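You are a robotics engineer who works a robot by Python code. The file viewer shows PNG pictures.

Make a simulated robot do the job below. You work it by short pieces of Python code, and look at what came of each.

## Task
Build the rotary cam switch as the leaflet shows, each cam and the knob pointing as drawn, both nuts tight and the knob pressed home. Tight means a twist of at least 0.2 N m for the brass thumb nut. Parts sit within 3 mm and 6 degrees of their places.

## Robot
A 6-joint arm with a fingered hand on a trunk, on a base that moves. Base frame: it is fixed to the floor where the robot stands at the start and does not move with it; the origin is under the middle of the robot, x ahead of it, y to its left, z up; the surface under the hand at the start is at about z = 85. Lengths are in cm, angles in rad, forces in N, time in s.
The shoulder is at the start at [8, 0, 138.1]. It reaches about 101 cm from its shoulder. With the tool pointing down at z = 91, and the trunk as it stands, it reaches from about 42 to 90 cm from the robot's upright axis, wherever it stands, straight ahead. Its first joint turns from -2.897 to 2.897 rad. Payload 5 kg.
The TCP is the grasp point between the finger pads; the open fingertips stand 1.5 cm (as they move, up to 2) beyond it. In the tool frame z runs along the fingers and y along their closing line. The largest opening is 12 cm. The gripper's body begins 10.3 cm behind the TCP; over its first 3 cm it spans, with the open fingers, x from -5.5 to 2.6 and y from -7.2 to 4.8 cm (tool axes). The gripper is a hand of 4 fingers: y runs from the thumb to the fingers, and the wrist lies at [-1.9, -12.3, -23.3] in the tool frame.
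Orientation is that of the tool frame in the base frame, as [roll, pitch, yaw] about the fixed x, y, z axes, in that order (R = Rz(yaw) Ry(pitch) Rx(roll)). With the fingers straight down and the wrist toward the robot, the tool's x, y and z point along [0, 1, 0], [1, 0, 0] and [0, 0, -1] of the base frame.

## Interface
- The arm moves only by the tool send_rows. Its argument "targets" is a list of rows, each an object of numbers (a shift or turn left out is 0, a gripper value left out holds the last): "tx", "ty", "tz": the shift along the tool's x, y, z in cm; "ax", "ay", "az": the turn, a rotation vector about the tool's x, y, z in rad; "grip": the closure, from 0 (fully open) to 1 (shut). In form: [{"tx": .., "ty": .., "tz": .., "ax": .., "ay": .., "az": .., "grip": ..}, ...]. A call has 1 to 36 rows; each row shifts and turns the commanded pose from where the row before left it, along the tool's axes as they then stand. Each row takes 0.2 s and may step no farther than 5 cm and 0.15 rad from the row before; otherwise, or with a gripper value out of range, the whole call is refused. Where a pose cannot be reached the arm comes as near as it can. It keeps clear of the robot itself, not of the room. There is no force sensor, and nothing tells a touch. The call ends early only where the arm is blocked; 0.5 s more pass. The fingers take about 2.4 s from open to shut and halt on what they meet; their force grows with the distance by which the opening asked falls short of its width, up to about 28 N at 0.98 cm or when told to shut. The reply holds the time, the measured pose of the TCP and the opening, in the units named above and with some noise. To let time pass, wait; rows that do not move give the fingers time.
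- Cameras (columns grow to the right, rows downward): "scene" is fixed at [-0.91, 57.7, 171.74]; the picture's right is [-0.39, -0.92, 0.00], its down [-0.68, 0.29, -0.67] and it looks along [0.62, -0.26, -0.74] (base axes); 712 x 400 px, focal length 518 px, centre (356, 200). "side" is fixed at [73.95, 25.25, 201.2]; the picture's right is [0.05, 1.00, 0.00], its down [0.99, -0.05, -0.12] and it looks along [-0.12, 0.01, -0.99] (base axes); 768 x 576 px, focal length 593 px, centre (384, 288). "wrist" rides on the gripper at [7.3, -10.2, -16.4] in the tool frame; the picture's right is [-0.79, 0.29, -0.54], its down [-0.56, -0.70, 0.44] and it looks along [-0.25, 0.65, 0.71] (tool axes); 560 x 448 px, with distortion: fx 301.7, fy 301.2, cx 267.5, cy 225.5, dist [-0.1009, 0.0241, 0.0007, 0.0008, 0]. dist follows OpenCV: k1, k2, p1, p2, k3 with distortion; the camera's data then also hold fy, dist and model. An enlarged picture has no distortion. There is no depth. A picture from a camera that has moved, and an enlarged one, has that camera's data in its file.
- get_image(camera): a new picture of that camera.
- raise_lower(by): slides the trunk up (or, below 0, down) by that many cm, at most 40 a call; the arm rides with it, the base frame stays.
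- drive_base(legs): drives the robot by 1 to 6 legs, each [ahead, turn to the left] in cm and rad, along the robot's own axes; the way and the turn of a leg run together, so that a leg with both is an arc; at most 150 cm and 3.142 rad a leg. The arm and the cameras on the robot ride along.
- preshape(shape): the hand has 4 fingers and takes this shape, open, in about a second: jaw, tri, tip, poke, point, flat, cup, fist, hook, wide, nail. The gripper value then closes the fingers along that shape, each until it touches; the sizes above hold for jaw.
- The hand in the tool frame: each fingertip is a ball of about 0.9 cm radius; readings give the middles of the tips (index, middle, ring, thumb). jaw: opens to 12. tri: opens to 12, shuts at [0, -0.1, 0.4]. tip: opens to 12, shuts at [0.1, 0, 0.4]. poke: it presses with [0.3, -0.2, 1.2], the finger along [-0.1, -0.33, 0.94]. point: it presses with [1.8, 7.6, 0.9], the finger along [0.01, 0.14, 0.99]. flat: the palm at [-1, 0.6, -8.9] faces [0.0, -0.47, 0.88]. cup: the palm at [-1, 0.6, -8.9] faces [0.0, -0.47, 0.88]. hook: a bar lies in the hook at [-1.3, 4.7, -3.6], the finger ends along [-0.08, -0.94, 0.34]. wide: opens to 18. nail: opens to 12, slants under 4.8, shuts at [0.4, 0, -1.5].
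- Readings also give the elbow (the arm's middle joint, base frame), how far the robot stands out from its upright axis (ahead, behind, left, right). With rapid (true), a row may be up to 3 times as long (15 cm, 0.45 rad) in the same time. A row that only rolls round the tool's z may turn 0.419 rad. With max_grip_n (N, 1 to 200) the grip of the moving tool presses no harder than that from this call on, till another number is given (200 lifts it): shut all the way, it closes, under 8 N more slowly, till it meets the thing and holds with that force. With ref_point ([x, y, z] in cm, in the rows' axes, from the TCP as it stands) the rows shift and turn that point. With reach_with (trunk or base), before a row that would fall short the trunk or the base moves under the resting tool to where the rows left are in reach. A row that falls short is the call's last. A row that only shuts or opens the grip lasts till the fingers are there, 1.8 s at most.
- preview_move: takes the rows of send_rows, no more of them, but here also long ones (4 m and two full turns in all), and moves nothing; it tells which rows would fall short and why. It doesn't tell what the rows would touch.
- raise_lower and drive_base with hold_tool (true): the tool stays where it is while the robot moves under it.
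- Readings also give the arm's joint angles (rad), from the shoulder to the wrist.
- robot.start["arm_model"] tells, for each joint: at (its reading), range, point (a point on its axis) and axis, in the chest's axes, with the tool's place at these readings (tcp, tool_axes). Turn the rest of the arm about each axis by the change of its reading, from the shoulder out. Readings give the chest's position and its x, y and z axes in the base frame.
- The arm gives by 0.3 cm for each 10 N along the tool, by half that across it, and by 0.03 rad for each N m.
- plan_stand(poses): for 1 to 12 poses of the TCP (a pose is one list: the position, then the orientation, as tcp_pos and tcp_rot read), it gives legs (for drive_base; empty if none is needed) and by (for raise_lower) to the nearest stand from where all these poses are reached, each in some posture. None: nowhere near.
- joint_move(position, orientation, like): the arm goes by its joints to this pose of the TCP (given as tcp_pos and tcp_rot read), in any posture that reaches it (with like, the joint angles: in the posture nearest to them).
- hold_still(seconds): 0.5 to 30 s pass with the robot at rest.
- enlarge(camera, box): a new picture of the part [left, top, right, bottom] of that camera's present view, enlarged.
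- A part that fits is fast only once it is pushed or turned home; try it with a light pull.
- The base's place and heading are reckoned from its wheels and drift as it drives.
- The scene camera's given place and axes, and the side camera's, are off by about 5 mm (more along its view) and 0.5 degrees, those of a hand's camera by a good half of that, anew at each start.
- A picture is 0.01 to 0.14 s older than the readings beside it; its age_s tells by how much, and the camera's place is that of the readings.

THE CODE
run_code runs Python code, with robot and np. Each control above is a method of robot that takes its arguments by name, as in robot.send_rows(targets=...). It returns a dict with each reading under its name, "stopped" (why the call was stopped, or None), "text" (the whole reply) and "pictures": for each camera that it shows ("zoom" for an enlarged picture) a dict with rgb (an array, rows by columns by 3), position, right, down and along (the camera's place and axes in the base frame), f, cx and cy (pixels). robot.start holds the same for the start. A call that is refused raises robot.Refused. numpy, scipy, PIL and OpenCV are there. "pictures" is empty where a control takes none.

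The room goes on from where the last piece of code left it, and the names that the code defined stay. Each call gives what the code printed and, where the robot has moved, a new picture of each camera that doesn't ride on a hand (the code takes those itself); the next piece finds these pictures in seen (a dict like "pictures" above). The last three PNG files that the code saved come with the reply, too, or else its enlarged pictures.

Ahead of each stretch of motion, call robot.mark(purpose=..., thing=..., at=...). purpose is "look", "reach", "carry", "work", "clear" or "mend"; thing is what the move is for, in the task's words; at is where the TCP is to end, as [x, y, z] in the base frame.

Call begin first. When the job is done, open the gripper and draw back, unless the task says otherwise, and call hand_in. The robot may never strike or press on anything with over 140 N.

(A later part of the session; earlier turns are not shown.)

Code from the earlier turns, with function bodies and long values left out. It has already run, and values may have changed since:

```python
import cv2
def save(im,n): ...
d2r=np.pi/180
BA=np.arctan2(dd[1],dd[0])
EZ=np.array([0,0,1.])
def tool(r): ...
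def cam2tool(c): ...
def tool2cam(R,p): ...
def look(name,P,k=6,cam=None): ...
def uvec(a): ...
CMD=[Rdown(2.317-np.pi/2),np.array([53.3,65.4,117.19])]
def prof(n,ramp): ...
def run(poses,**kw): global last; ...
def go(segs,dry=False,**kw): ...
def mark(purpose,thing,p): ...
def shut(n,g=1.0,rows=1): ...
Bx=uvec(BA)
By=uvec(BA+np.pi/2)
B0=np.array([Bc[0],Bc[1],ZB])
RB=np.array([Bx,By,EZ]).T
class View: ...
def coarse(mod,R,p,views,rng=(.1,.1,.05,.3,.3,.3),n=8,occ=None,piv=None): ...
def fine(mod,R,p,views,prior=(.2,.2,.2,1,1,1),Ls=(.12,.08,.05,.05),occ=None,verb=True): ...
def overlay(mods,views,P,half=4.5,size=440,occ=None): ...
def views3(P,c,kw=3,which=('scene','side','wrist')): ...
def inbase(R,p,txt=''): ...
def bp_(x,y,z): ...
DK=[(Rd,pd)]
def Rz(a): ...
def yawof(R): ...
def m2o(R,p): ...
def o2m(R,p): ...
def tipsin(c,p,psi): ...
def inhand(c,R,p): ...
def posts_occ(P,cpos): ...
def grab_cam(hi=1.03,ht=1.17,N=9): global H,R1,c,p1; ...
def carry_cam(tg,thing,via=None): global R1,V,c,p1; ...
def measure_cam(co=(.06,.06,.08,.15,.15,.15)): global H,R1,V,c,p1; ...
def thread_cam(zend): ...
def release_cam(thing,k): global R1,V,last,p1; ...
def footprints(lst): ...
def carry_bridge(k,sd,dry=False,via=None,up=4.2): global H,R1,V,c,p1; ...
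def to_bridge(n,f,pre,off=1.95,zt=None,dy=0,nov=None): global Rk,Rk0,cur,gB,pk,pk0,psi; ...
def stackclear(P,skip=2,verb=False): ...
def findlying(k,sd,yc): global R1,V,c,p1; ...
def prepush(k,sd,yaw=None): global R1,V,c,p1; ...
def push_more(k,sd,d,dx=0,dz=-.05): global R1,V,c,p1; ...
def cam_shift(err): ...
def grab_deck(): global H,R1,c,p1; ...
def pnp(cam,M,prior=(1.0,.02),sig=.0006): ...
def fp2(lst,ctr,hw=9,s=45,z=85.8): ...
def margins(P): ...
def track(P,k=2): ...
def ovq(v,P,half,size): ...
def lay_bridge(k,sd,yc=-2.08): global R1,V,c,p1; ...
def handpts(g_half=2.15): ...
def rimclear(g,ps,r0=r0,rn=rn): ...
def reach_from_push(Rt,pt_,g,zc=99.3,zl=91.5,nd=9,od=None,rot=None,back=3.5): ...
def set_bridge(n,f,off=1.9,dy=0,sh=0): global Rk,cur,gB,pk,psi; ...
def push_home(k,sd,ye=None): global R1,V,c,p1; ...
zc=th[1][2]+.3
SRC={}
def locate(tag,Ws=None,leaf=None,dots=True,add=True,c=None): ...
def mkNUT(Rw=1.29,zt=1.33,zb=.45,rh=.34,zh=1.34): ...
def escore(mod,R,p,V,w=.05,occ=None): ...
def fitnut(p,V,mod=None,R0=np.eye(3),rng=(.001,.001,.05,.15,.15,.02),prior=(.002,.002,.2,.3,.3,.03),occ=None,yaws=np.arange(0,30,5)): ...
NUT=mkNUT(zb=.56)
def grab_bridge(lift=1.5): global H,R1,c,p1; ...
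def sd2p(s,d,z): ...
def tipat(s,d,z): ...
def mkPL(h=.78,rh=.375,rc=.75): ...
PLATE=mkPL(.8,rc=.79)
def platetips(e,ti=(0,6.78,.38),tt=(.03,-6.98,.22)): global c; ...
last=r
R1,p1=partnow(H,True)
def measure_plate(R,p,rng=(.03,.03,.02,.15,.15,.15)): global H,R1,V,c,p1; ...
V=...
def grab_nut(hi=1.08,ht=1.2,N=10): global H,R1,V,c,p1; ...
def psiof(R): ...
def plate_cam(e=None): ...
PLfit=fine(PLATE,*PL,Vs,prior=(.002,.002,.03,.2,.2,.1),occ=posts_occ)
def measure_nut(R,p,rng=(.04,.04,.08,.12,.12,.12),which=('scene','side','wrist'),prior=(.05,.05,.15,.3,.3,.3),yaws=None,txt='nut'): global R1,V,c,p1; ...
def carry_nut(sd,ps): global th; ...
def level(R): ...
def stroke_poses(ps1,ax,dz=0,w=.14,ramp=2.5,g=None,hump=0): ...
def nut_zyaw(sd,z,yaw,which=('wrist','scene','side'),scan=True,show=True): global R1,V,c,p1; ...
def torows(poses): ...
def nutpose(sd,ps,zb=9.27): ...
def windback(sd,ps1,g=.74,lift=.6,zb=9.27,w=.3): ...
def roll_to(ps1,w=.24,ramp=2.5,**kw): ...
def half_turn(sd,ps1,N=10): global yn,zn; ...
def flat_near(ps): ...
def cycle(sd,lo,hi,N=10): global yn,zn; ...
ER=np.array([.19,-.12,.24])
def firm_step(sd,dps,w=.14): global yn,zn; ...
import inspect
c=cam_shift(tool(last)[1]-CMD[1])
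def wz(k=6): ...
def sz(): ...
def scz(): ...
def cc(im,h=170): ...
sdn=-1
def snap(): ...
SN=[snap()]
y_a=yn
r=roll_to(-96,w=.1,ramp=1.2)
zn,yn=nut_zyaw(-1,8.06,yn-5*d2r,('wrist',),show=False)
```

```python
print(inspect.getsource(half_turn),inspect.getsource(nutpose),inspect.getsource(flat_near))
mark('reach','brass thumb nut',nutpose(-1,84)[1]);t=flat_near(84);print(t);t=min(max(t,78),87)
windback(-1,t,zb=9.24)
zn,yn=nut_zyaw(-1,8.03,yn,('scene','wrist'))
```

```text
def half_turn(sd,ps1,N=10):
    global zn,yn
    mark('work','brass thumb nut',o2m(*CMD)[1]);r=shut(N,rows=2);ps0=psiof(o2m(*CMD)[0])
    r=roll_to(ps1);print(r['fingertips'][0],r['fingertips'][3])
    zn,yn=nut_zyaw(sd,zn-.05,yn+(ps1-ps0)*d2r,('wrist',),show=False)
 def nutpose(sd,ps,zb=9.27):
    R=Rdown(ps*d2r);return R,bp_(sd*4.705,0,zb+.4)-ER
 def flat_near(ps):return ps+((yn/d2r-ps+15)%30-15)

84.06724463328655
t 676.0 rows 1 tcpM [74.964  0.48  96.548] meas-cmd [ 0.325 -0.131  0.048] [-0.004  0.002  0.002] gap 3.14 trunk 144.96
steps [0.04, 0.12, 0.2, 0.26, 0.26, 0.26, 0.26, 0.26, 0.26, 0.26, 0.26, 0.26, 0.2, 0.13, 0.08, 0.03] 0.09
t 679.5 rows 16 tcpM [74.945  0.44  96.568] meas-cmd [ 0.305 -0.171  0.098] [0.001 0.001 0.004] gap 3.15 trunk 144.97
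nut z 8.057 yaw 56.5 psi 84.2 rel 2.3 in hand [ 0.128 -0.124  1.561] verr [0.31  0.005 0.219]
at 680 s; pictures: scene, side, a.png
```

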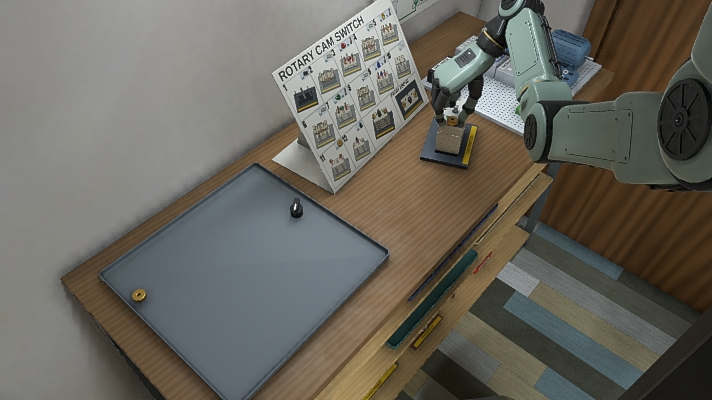

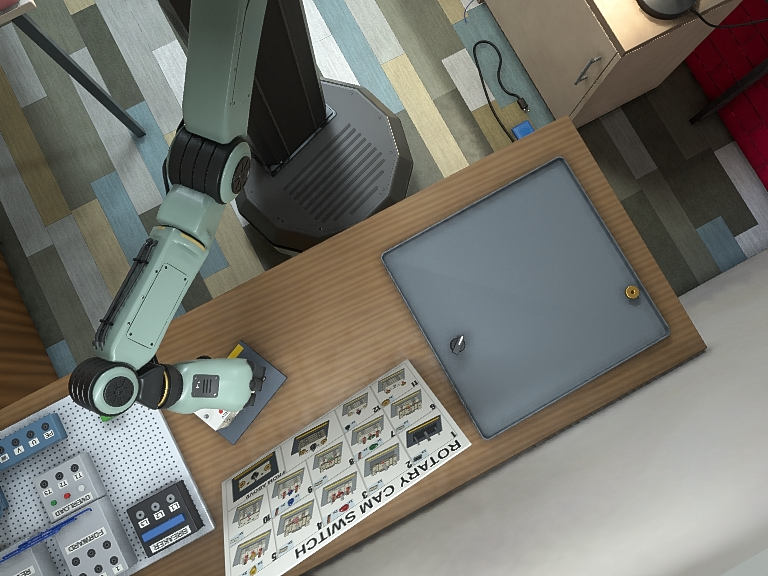

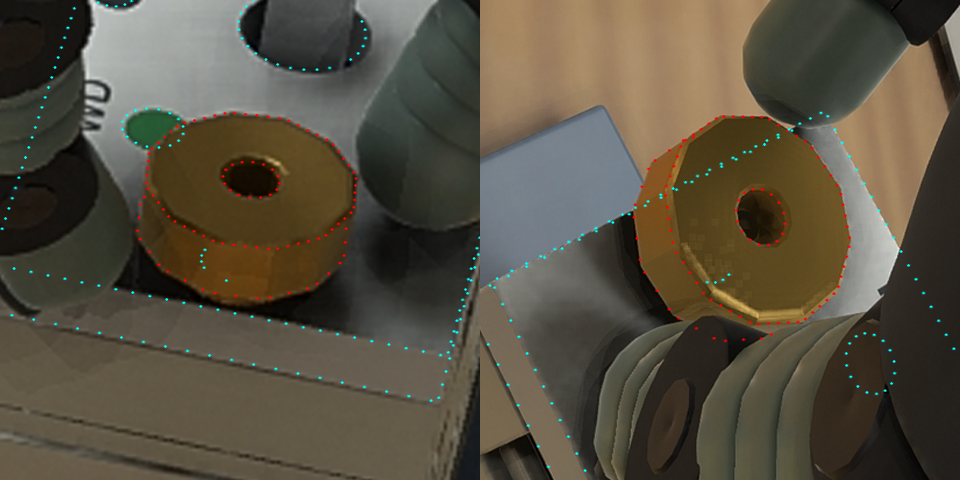

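```python
SN=[snap()]
mark('work','brass thumb nut',o2m(*CMD)[1]);r=shut(28,rows=3);print(r['fingertips'][0],r['fingertips'][3])
zn,yn=nut_zyaw(-1,zn,yn,('scene','wrist'),show=False);y_a=yn;SN.append(snap())
r=roll_to(psiof(o2m(*CMD)[0])-13,w=.1,ramp=1.2);print(r['fingertips'][0],r['fingertips'][3])
zn,yn=nut_zyaw(-1,zn,yn-6*d2r,('scene','wrist'),show=False);print('turned',(yn-y_a)/d2r);SN.append(snap())
save(np.hstack([np.vstack([s[:,:400],s[:,400:800]]) for s in SN]),'a.png')
```

```text
t 681.0 rows 3 tcpM [74.935  0.43  96.538] meas-cmd [ 0.295 -0.181  0.068] [0.001 0.002 0.003] gap 1.72 trunk 144.96
[0.23, 1.62, 0.37] [-0.06, -1.69, 0.36]
nut z 8.053 yaw 56.1 psi 84.2 rel 1.9 in hand [ 0.091 -0.102  1.547] verr [ 0.285 -0.006  0.201]
t 682.1 rows 4 tcpM [74.844  0.488 96.518] meas-cmd [ 0.205 -0.121  0.048] [0.005 0.004 0.004] gap 1.56 trunk 144.97
[0.2, 1.52, 0.37] [-0.06, -1.69, 0.36]
nut z 8.016 yaw 46.5 psi 72.4 rel 4.2 in hand [ 0.258 -0.104  1.482] verr [ 0.485 -0.154  0.096]
turned -9.548624763108489
at 682 s; pictures: scene, side, a.png
```

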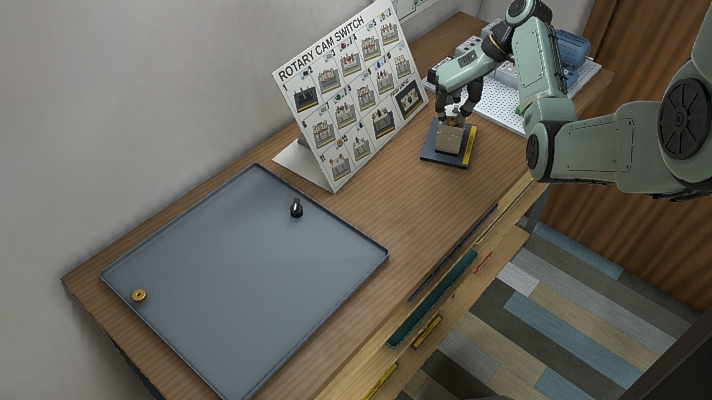

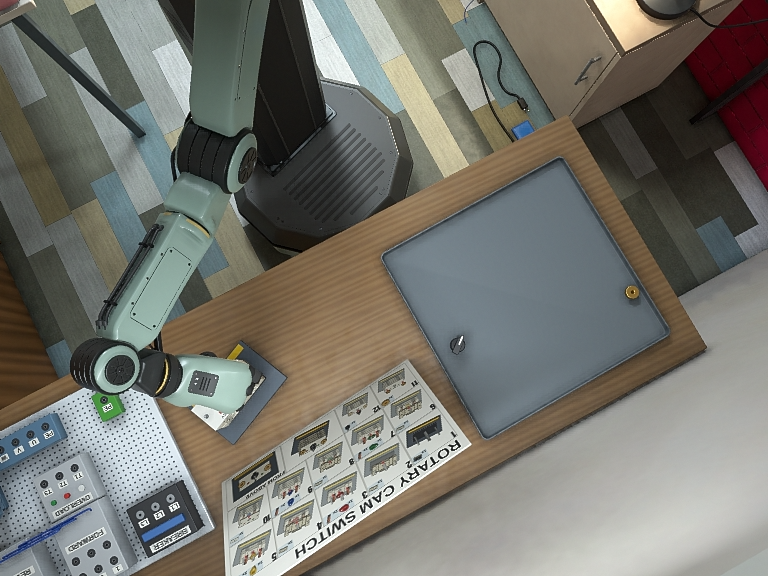

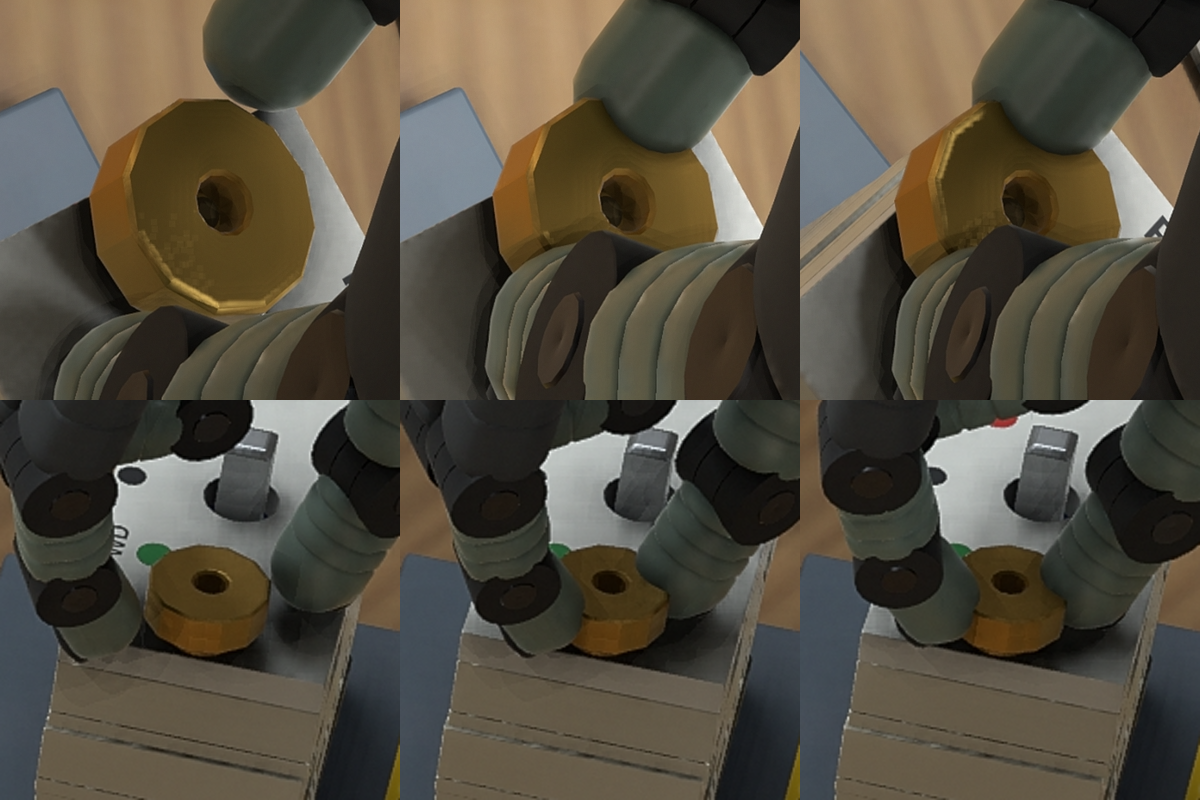

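```python
def relyaw(rng=15):
    # nut's pose in the hand, from the wrist picture alone
    Rc,pc=o2m(*CMD);cw=tool2cam(Rc,pc);p=pc+Rc@np.array([.09,-.11,1.55]);v=[View(*look('wrist',p+EZ*.9,5,cw),'wrist')];ps=psiof(Rc)*d2r;best=[]
    for a in np.arange(-15,15,3):
        R2,p2=coarse(NUT,Rz(ps+a*d2r),p,v,rng=(.001,.001,.02,.1,.1,.05),n=1);best.append((escore(NUT,R2,p2,v,w=.04),R2,p2))
    s,R2,p2=max(best,key=lambda b:b[0]);R2,p2=fine(NUT,R2,p2,v,prior=(.004,.004,.1,.2,.2,.05),Ls=(.06,.04,.04),verb=False)
    rel=(yawof(R2)/d2r-ps/d2r+15)%30-15;print('rel',round(rel,1),'in hand',inhand(cw,R2,p2)[1],'scores',[int(b[0]) for b in best]);return rel
rel0=relyaw()
r=roll_to(psiof(o2m(*CMD)[0])-45,w=.16,ramp=1.5);print(r['fingertips'][0],r['fingertips'][3]);SN.append(snap());rel=relyaw()
save(np.hstack([np.vstack([s[:,:400],s[:,400:800]]) for s in SN[-3:]]),'a.png')
```

```text
rel 4.4 in hand [ 0.062 -0.089  1.542] scores [482, 471, 496, 509, 518, 525, 530, 528, 518, 501]
t 683.8 rows 7 tcpM [74.875  0.439 96.518] meas-cmd [ 0.235 -0.171  0.048] [ 0.006 -0.001  0.007] gap 1.54 trunk 144.96
[0.2, 1.52, 0.37] [0.0, -1.67, 0.38]
rel 1.9 in hand [ 0.097 -0.072  1.569] scores [433, 421, 447, 455, 452, 474, 481, 479, 464, 448]
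at 684 s; pictures: scene, side, a.png
```

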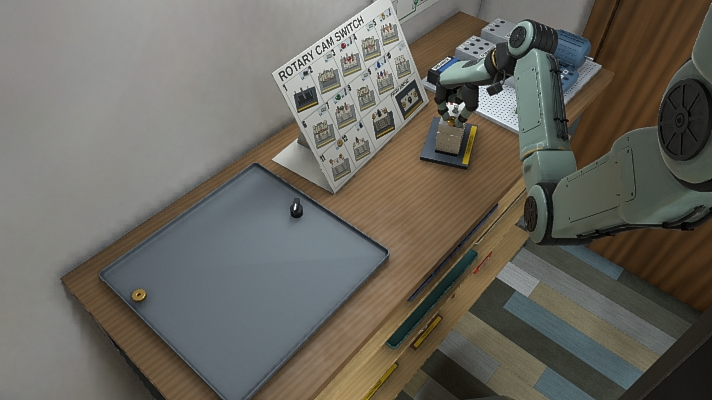

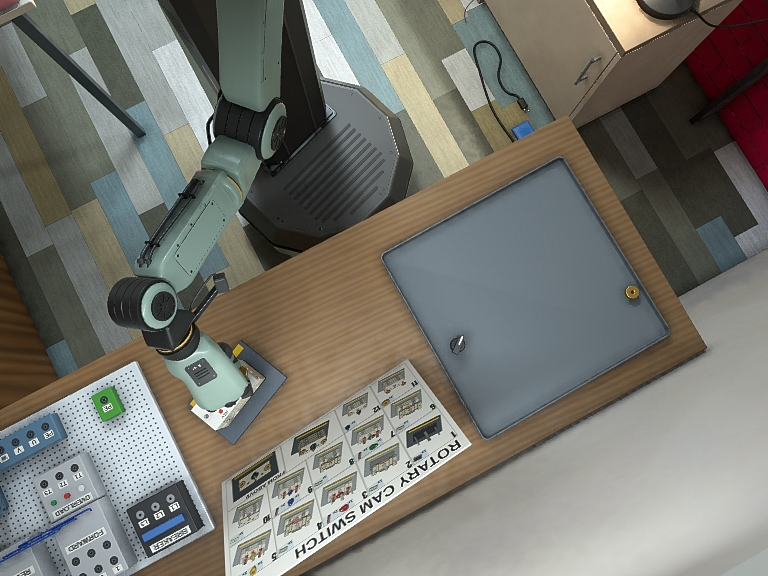

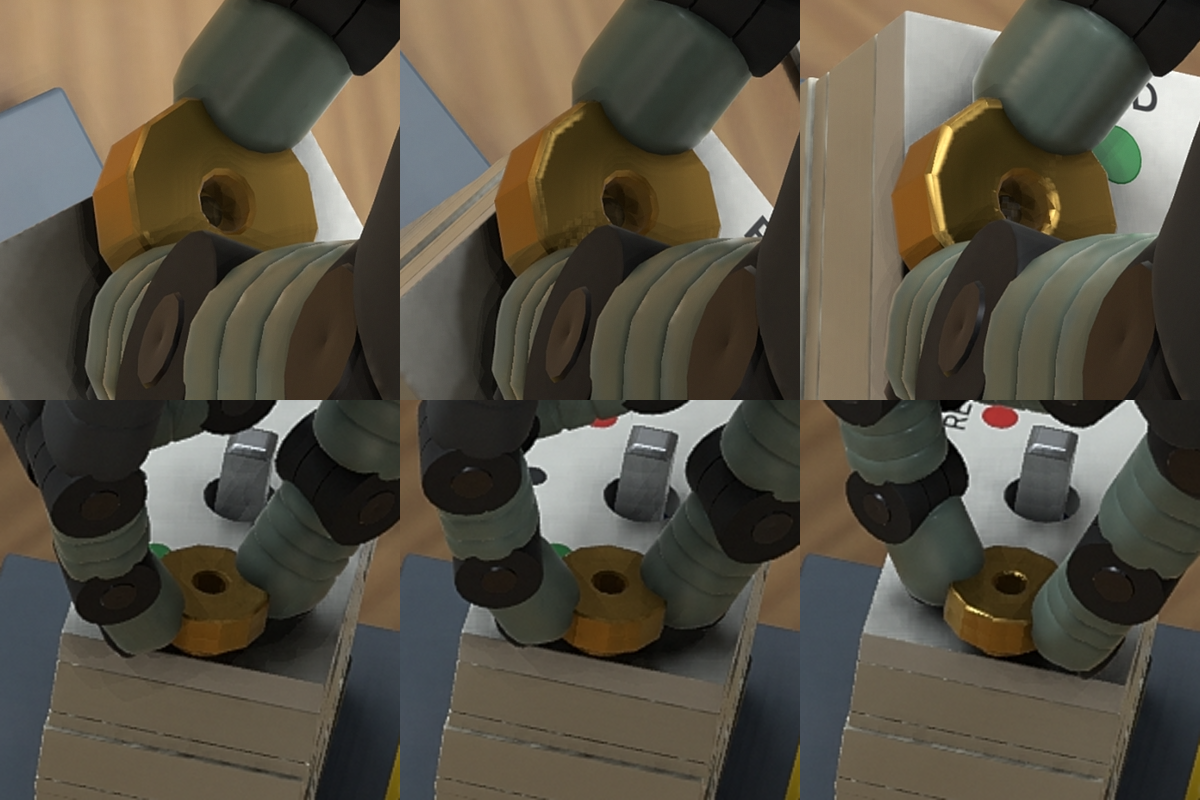

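```python
r=roll_to(-96,w=.2,ramp=2);print(r['fingertips'][0],r['fingertips'][3]);SN.append(snap());rel=relyaw()
zn,yn=nut_zyaw(-1,8.02,(-96+rel)*d2r,('wrist',),show=False)
save(np.hstack([np.vstack([s[:,:400],s[:,400:800]]) for s in SN[-3:]]),'a.png')
```

```text
t 686.8 rows 13 tcpM [75.358  0.276 96.398] meas-cmd [ 0.715 -0.341 -0.072] [-0.003 -0.003  0.003] gap 1.13 trunk 145.01
[0.37, 0.74, 0.18] [1.33, 0.26, -0.28]
rel -14.2 in hand [-0.274 -0.143  1.527] scores [213, 217, 213, 211, 213, 211, 209, 211, 213, 211]
nut z 7.924 yaw -114.0 psi -97.4 rel 13.4 in hand [-0.945 -0.309  1.704] verr [ 1.083 -0.541  0.23 ]
at 687 s; pictures: scene, side, a.png
```

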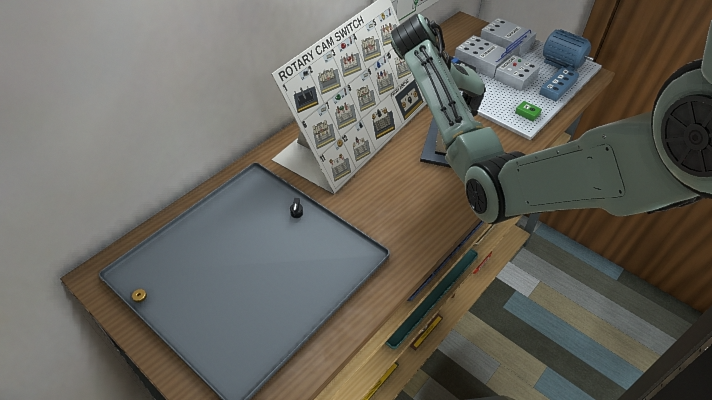

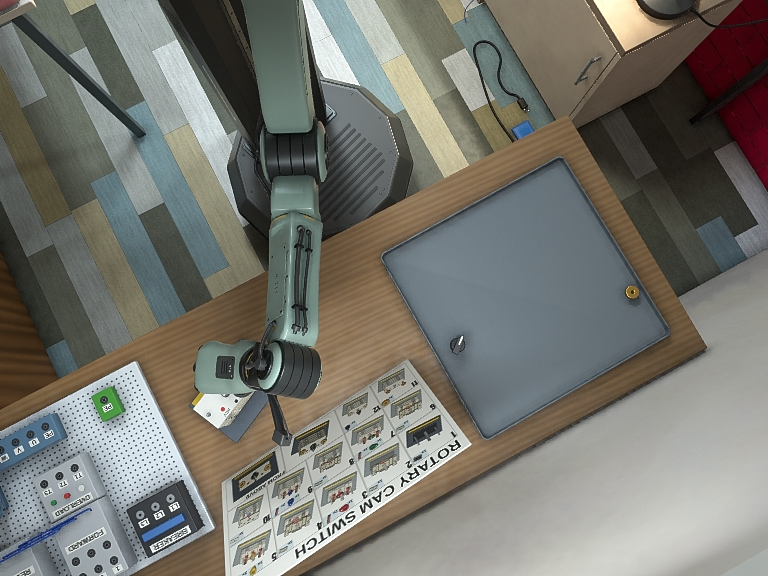

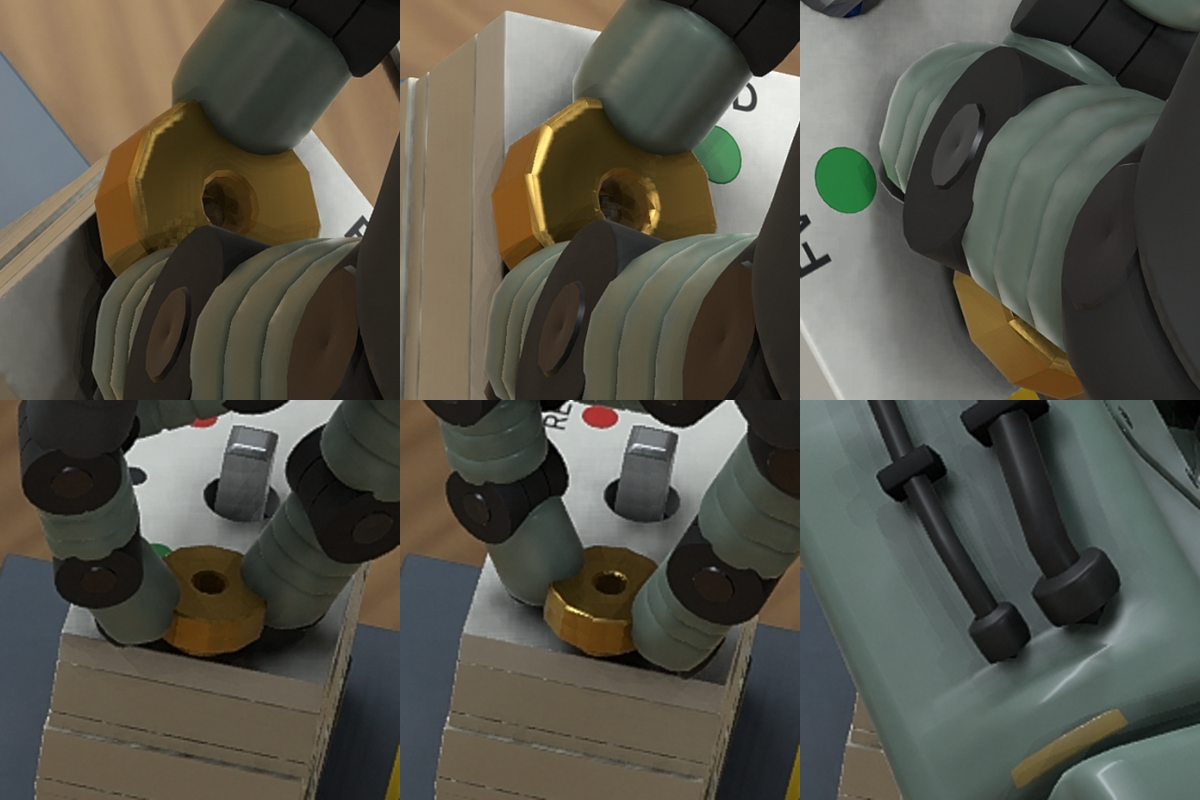

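```python
w=robot.get_image(camera='wrist')['pictures']['wrist']['rgb']
a=zc('wrist',250,290,2.5)['rgb'];b=look('side',bp_(0,0,3),5)[1]['rgb'];d=look('scene',bp_(0,0,3),5)[1]['rgb']
rs=lambda im:cv2.resize(im,(int(im.shape[1]*480/im.shape[0]),480))
save(np.hstack([rs(a),rs(b)]),'a.png');save(np.hstack([rs(w),rs(d)]),'b.png')
print(last['text'])
print(SRC['deckfit']);print(SRC['bp_']);print(SRC['inbase']);print(SRC['posts_occ']);print(SRC['stackclear']);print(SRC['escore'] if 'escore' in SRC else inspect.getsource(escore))
```

```text
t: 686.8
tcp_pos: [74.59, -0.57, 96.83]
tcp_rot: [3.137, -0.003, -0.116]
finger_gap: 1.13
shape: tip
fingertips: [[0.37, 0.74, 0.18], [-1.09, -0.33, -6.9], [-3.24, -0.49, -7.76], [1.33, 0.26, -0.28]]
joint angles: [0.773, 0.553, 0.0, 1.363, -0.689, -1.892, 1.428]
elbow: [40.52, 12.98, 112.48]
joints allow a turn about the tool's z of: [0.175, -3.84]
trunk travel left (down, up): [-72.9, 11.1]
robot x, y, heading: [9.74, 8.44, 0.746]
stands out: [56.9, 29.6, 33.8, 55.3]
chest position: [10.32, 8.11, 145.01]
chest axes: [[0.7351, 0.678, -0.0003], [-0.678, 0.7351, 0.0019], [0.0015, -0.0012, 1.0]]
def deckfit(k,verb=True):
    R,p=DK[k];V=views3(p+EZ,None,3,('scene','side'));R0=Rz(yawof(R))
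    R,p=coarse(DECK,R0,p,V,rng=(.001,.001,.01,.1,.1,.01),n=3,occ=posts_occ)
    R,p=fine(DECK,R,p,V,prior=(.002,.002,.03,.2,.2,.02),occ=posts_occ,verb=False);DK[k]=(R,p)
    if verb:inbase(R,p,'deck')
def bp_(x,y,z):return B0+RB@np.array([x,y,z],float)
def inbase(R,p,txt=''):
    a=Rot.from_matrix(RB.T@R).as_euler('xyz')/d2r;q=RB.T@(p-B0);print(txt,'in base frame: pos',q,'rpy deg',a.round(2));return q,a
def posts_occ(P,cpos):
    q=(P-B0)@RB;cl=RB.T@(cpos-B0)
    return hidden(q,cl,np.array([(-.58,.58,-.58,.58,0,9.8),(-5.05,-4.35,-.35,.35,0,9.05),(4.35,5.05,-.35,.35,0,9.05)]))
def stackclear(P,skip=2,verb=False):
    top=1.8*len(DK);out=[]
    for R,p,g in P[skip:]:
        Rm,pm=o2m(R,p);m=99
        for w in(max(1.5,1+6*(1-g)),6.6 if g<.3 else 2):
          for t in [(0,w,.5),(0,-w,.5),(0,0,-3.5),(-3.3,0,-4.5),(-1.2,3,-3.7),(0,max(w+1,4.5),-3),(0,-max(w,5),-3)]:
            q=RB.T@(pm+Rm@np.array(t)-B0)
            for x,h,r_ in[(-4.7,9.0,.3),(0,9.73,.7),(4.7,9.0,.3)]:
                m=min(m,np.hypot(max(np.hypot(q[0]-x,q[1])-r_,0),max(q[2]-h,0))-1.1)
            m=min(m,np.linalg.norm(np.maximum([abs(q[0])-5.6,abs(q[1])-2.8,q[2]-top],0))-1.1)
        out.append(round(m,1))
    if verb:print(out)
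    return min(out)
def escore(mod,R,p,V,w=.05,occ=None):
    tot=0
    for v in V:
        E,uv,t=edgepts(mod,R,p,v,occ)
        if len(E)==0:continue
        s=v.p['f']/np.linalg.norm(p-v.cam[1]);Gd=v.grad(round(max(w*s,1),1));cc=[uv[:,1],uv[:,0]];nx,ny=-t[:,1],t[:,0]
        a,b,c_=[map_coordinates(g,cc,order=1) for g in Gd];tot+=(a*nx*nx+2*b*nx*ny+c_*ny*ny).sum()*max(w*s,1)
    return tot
at 687 s; pictures: a.png, b.png
```

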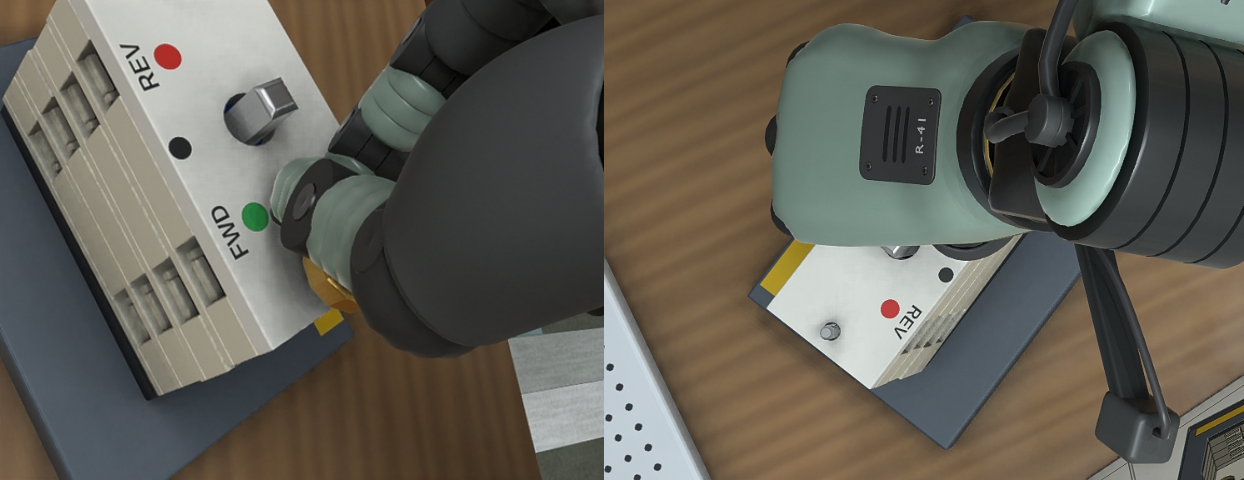

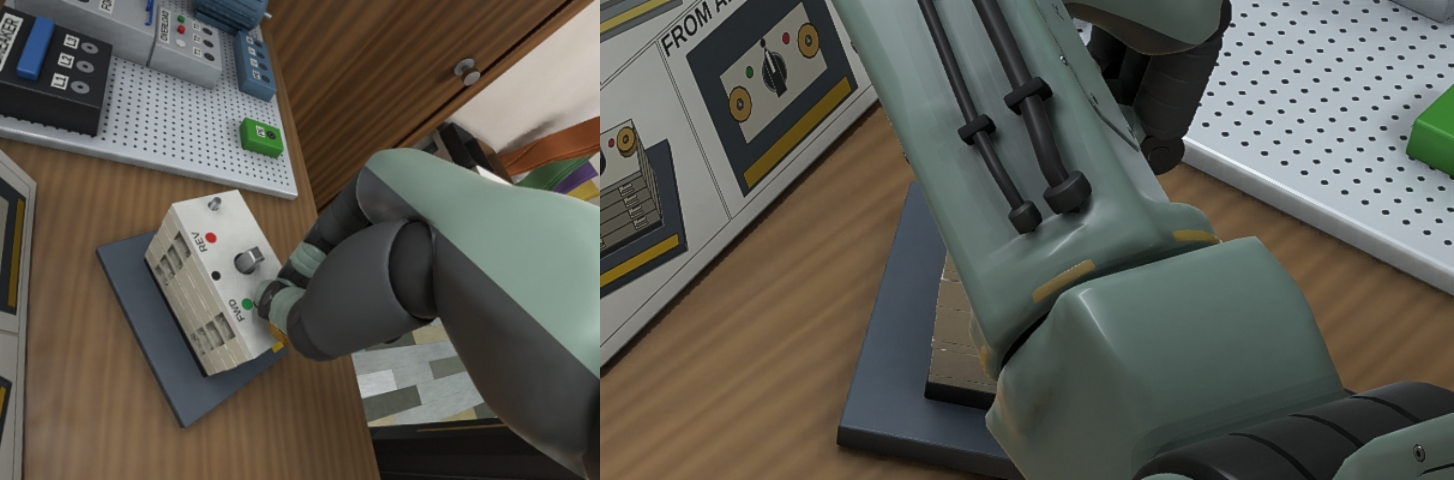

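```python
def platefit(R,p,which=('scene','side'),c=None,rng=(.001,.001,.05,.6,.6,.01),n=10,k=3):
    V=views3(p+EZ*.8,c,2,which)
    R2,p2=coarse(PLATE,R,p,V,rng=rng,n=n);R2,p2=fine(PLATE,R2,p2,V,prior=(.002,.002,.05,.3,.3,.02));return R2,p2,V
Vs=views3(PLfit[1],None,2,('side','scene'));best=[]
for a in np.arange(-8,8.1,2):
    for dx in np.arange(-2,1.01,.2):
        for dy in np.arange(-1.4,1.41,.2):
            best.append((escore(PLATE,Rz(a*d2r)@PLfit[0],PLfit[1]+Bx*dx+By*dy,Vs[:1],w=.1),a,dx,dy))
best.sort(reverse=True);print(np.round(best[:5],2))
_,a,dx,dy=best[0];Rp,pp=fine(PLATE,Rz(a*d2r)@PLfit[0],PLfit[1]+Bx*dx+By*dy,Vs[:1],prior=(.001,.001,.05,.3,.3,.005));inbase(Rp,pp,'plate');inbase(*PLfit,'was')
save(overlay([(PLATE,Rp,pp)],Vs,pp,8,600),'a.png')
```

```text
[[1873.94    0.     -0.4    -0.  ]
 [1779.8     2.     -0.4    -0.2 ]
 [1715.27    4.     -0.4    -0.2 ]
 [1661.67    2.     -0.4    -0.  ]
 [1590.24   -2.     -0.4     0.2 ]]
fit n [186] med 0.58 sd [0.001 0.001 0.001 0.003 0.004 0.005]
plate in base frame: pos [-0.39  -0.013  7.252] rpy deg [0.05 0.01 1.48]
was in base frame: pos [0.037 0.072 7.252] rpy deg [0.02 0.01 0.11]
at 687 s; pictures: a.png
```

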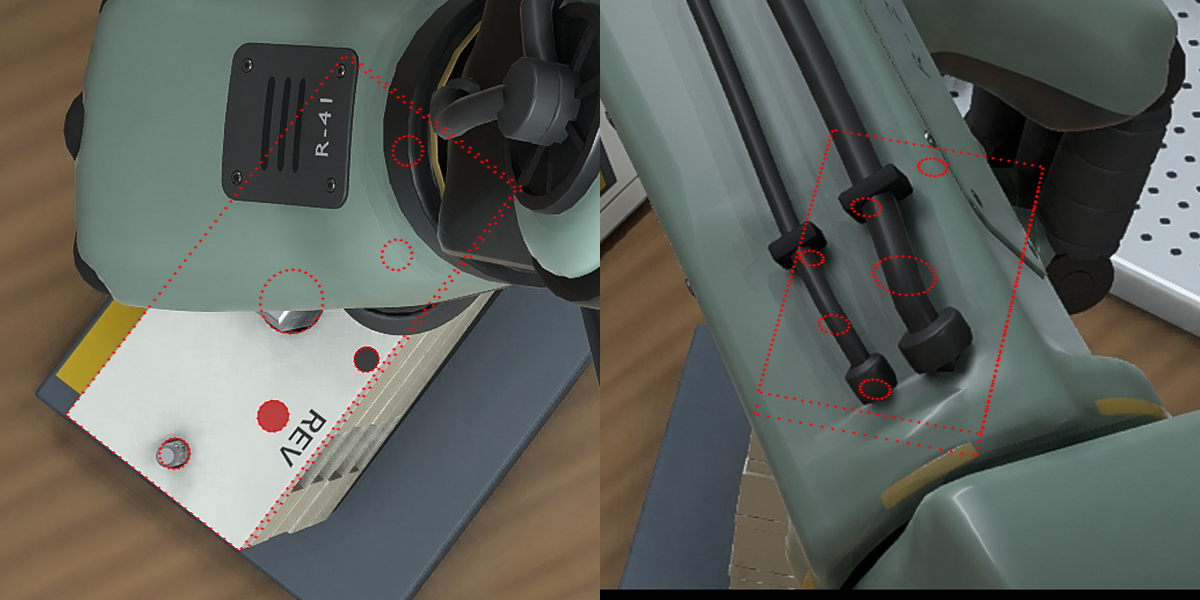

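```python
Rc,pc=o2m(*CMD)
mark('mend','brass thumb nut',pc+EZ*1.9-Bx*.4)
P=[(*m2o(Rc,pc+Bx*.35+EZ*.1),1.0),(*m2o(Rc,pc+Bx*.7+EZ*.7),1.0),(*m2o(Rc,pc+Bx*.7+EZ*1.6),1.0),(*m2o(Rc,pc+Bx*.5+EZ*2.1),.93)]
ps1=66;a_=(ps1+96)*d2r;n=15;fr=prof(n,2.5)[1:]
pe=pc-Bx*.43-By*.2+EZ*2.0
for i,f in enumerate(fr):
    u=min((i+1)/5,1);P.append((*m2o(Rz(a_*f)@Rc,(pc+Bx*.5+EZ*2.1)*(1-u)+pe*u),max(.93-.07*(i+1),.72)))
print(min(margins(P)),stackclear(P[3:],0,True))
r=run(P,max_grip_n=25);print(r['fingertips'])
Vs=views3(PLfit[1],None,3,('side','scene'))
Rp,pp=coarse(PLATE,Rp,pp,Vs,rng=(.001,.001,.02,.2,.2,.005),n=5);Rp,pp=fine(PLATE,Rp,pp,Vs,prior=(.001,.001,.05,.3,.3,.005));inbase(Rp,pp,'plate')
save(overlay([(PLATE,Rp,pp)],Vs,pp,8,600),'a.png')
```

```text
[np.float64(1.2), np.float64(1.3), np.float64(1.5), np.float64(1.4), np.float64(1.3), np.float64(1.1), np.float64(1.1), np.float64(1.0), np.float64(1.1), np.float64(1.1), np.float64(1.2), np.float64(1.2), np.float64(1.3), np.float64(1.4), np.float64(1.5), np.float64(1.5)]
0.06 1.0
t 691.3 rows 19 tcpM [74.581  0.621 98.462] meas-cmd [ 0.397 -0.123 -0.008] [0.003 0.003 0.005] gap 3.07 trunk 145.04
[[0.11, 2.52, 0.48], [-1.22, -0.45, -5.54], [-3.3, -0.82, -6.51], [0.0, -2.61, 0.48]]
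fit n [97, 221] med 0.59 sd [0.001 0.001 0.001 0.004 0.004 0.008]
plate in base frame: pos [-0.378 -0.024  7.205] rpy deg [0.05 0.02 1.6 ]
at 691 s; pictures: scene, side, a.png
```

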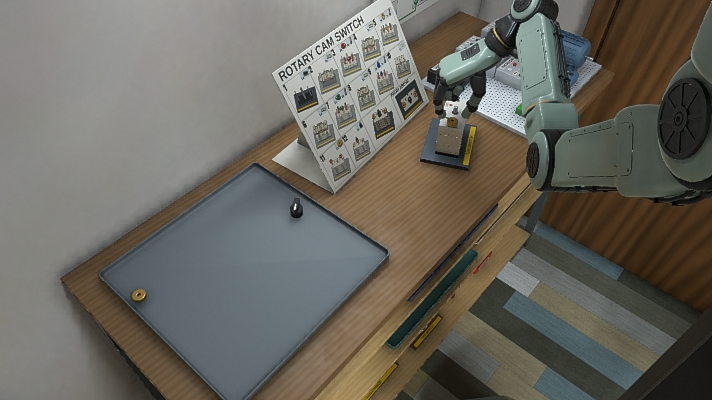

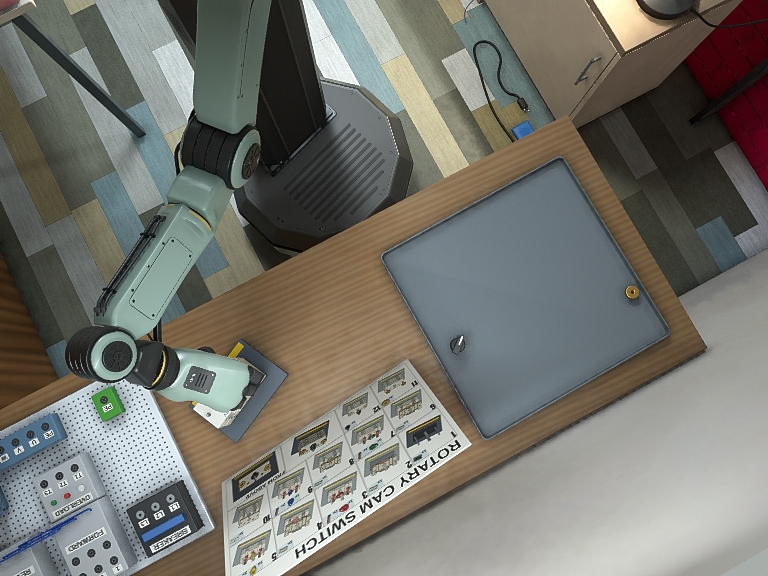

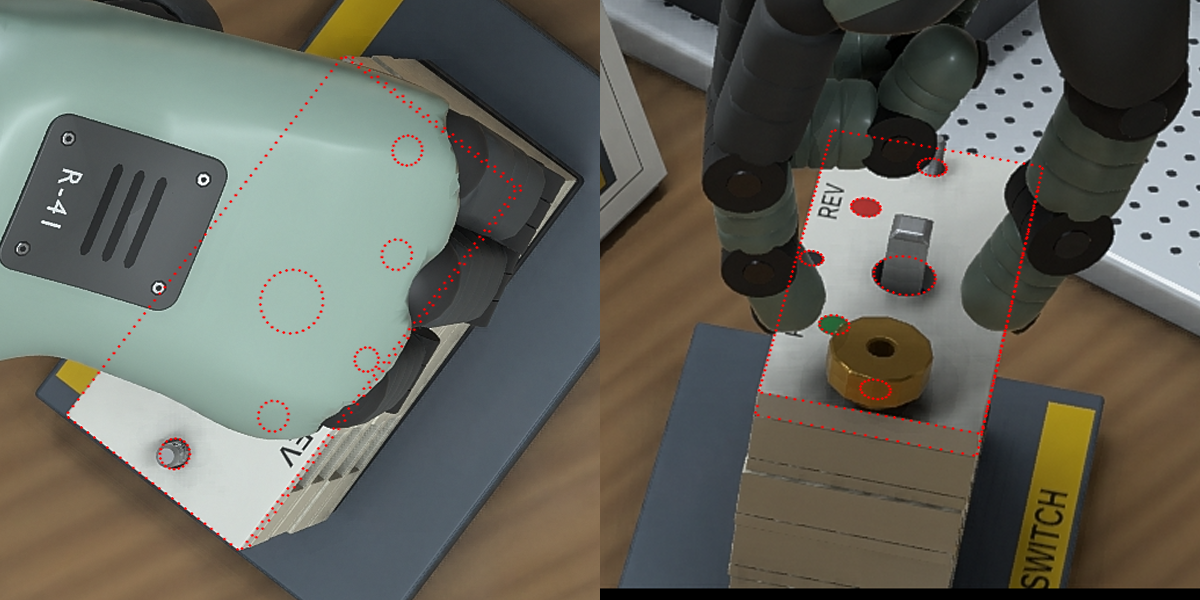

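```python
def rebase(Rp,pp):
    global B0,RB,Bx,By,BA,PLfit,DK
    da=yawof(Rp)-yawof(PLfit[0]);D=Rz(da);nb=pp+D@(B0-PLfit[1]);nb[2]=B0[2]
    DK=type(DK)((D@R,nb+D@(p-B0)) for R,p in DK) if isinstance(DK,(list,tuple)) else {k:(D@R,nb+D@(p-B0)) for k,(R,p) in DK.items()}
    B0=nb;RB=D@RB;Bx=RB[:,0].copy();By=RB[:,1].copy();BA=BA+da;PLfit=(Rp,pp);print('B0',B0,'BA',BA,yawof(RB)/d2r)
print(BA,type(DK),ER)
BOLD=(B0.copy(),RB.copy(),PLfit)
rebase(Rp,pp)
zn,yn=nut_zyaw(-1,8.0,yn,('scene','wrist'))
print(RB.T@(p1-B0))
t=tipsin(c,p1,psiof(o2m(*CMD)[0])*d2r)
```

```text
-0.7153791477939634 <class 'list'> [ 0.19 -0.12  0.24]
B0 [78.002 -2.401 87.07 ] BA -0.6893811201188638 -39.49862865881214
nut z 8.004 yaw -112.4 psi 66.4 rel 1.2 in hand [ 0.049 -0.057  3.557] verr [ 0.265 -0.087  0.161]
[-4.734  0.049  8.004]
tips rel [ 0.068  2.552  3.098 -0.074 -2.577  3.056]
at 691 s; pictures: a.png
```

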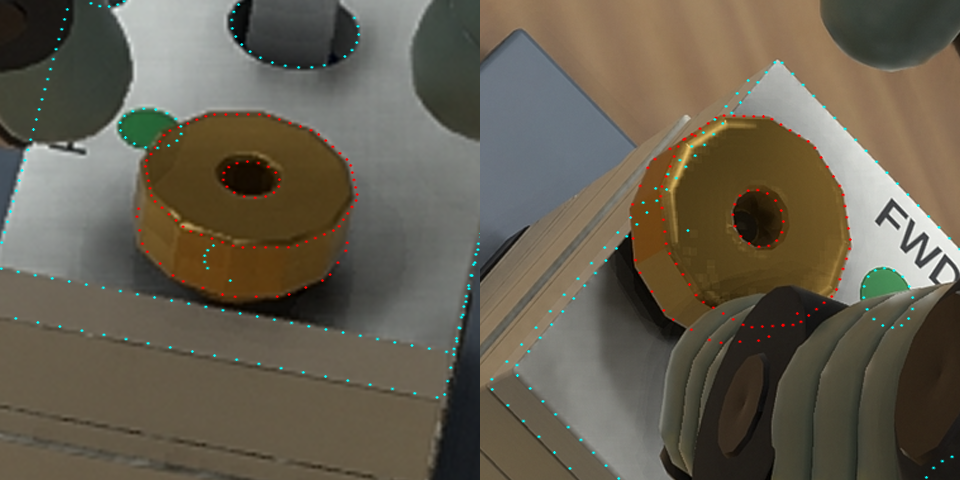

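```python
Rc,pc=o2m(*CMD);mark('work','brass thumb nut',pc-EZ*1.95)
go([dict(R=Rc,p=pc-EZ*1.95-uvec(66*d2r)*.02,v=1.0,ramp=2)])
r=shut(20,rows=3);print(r['fingertips'][0],r['fingertips'][3])
def state(txt=''):
    global zn,yn
    zn,yn=nut_zyaw(sdn,zn,yn,('scene','wrist'),show=False);rel=relyaw();SN.append(snap())
    print(txt,'hand-cmd yaw',round(psiof(cam2tool(c)[0])-psiof(o2m(*CMD)[0]),2));return rel
SN=[];state('grip')
r=roll_to(psiof(o2m(*CMD)[0])-11,w=.08,ramp=1.2);print(r['fingertips'][0],r['fingertips'][3]);state('11')
save(np.hstack([np.vstack([s[:,:400],s[:,400:800]]) for s in SN[-3:]]),'a.png')
```

```text
t 692.5 rows 4 tcpM [74.481  0.603 96.498] meas-cmd [ 0.307 -0.12  -0.022] [0.004 0.004 0.002] gap 3.07 trunk 145.04
t 694.2 rows 3 tcpM [74.491  0.624 96.518] meas-cmd [ 0.317 -0.1   -0.002] [0.003 0.003 0.002] gap 1.77 trunk 145.04
[0.22, 1.67, 0.57] [-0.02, -1.98, 0.31]
nut z 8.001 yaw -112.5 psi 66.2 rel 1.3 in hand [ 0.073 -0.069  1.583] verr [ 0.295 -0.049  0.134]
rel 1.6 in hand [ 0.086 -0.088  1.555] scores [528, 530, 562, 572, 586, 599, 595, 583, 569, 545]
grip hand-cmd yaw 0.23
t 695.3 rows 4 tcpM [74.531  0.644 96.498] meas-cmd [ 0.357 -0.08  -0.022] [0.004 0.002 0.005] gap 1.77 trunk 145.05
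[0.34, 1.58, 0.55] [-0.08, -1.78, 0.37]
nut z 7.994 yaw -113.6 psi 55.4 rel 11.1 in hand [ 0.088 -0.102  1.582] verr [ 0.337 -0.051  0.127]
rel 10.9 in hand [ 0.096 -0.101  1.574] scores [555, 543, 540, 543, 535, 544, 547, 558, 560, 566]
11 hand-cmd yaw 0.39
at 695 s; pictures: scene, side, a.png
```

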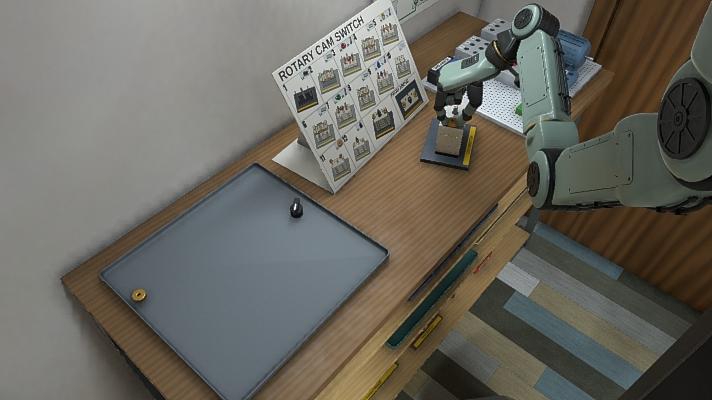

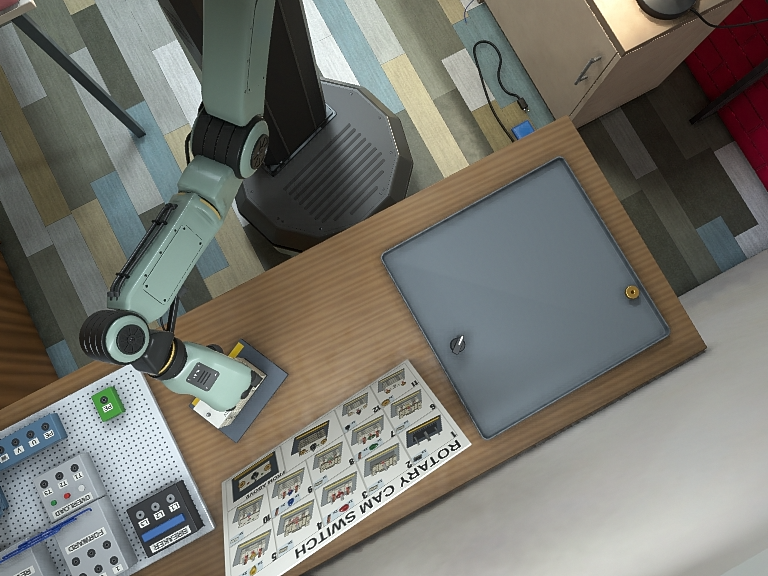

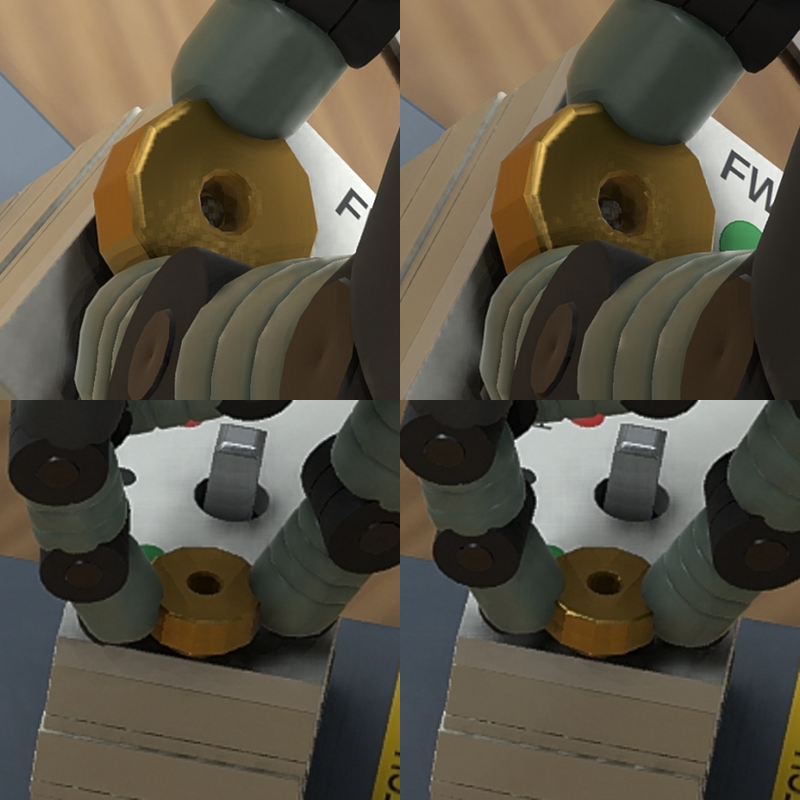

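```python
r=shut(28,rows=1);print(r['fingertips'][0],r['fingertips'][3])
r=roll_to(psiof(o2m(*CMD)[0])-11,w=.08,ramp=1.2);print(r['fingertips'][0],r['fingertips'][3],r['joint angles']);state('22')
save(np.hstack([np.vstack([s[:,:400],s[:,400:800]]) for s in SN[-3:]]),'a.png')
```

```text
t 695.9 rows 1 tcpM [74.561  0.645 96.508] meas-cmd [ 0.387 -0.08  -0.012] [0.004 0.002 0.005] gap 1.67 trunk 145.04
[0.19, 1.51, 0.54] [-0.02, -1.72, 0.27]
t 697.2 rows 4 tcpM [74.124  1.059 96.479] meas-cmd [-0.043  0.34  -0.042] [0.004 0.006 0.013] gap 1.2 trunk 145.02
[0.48, 1.11, 0.42] [-0.32, -1.52, 0.17] [1.185, 0.487, 0.0, 1.473, 0.602, -1.682, -1.047]
nut z 7.874 yaw -108.2 psi 45.4 rel -3.6 in hand [-0.961  0.089  1.672] verr [-0.567  0.485  0.088]
rel -11.2 in hand [ 0.172 -0.023  1.547] scores [187, 189, 188, 189, 188, 185, 182, 176, 176, 183]
22 hand-cmd yaw 1.37
at 697 s; pictures: scene, side, a.png
```

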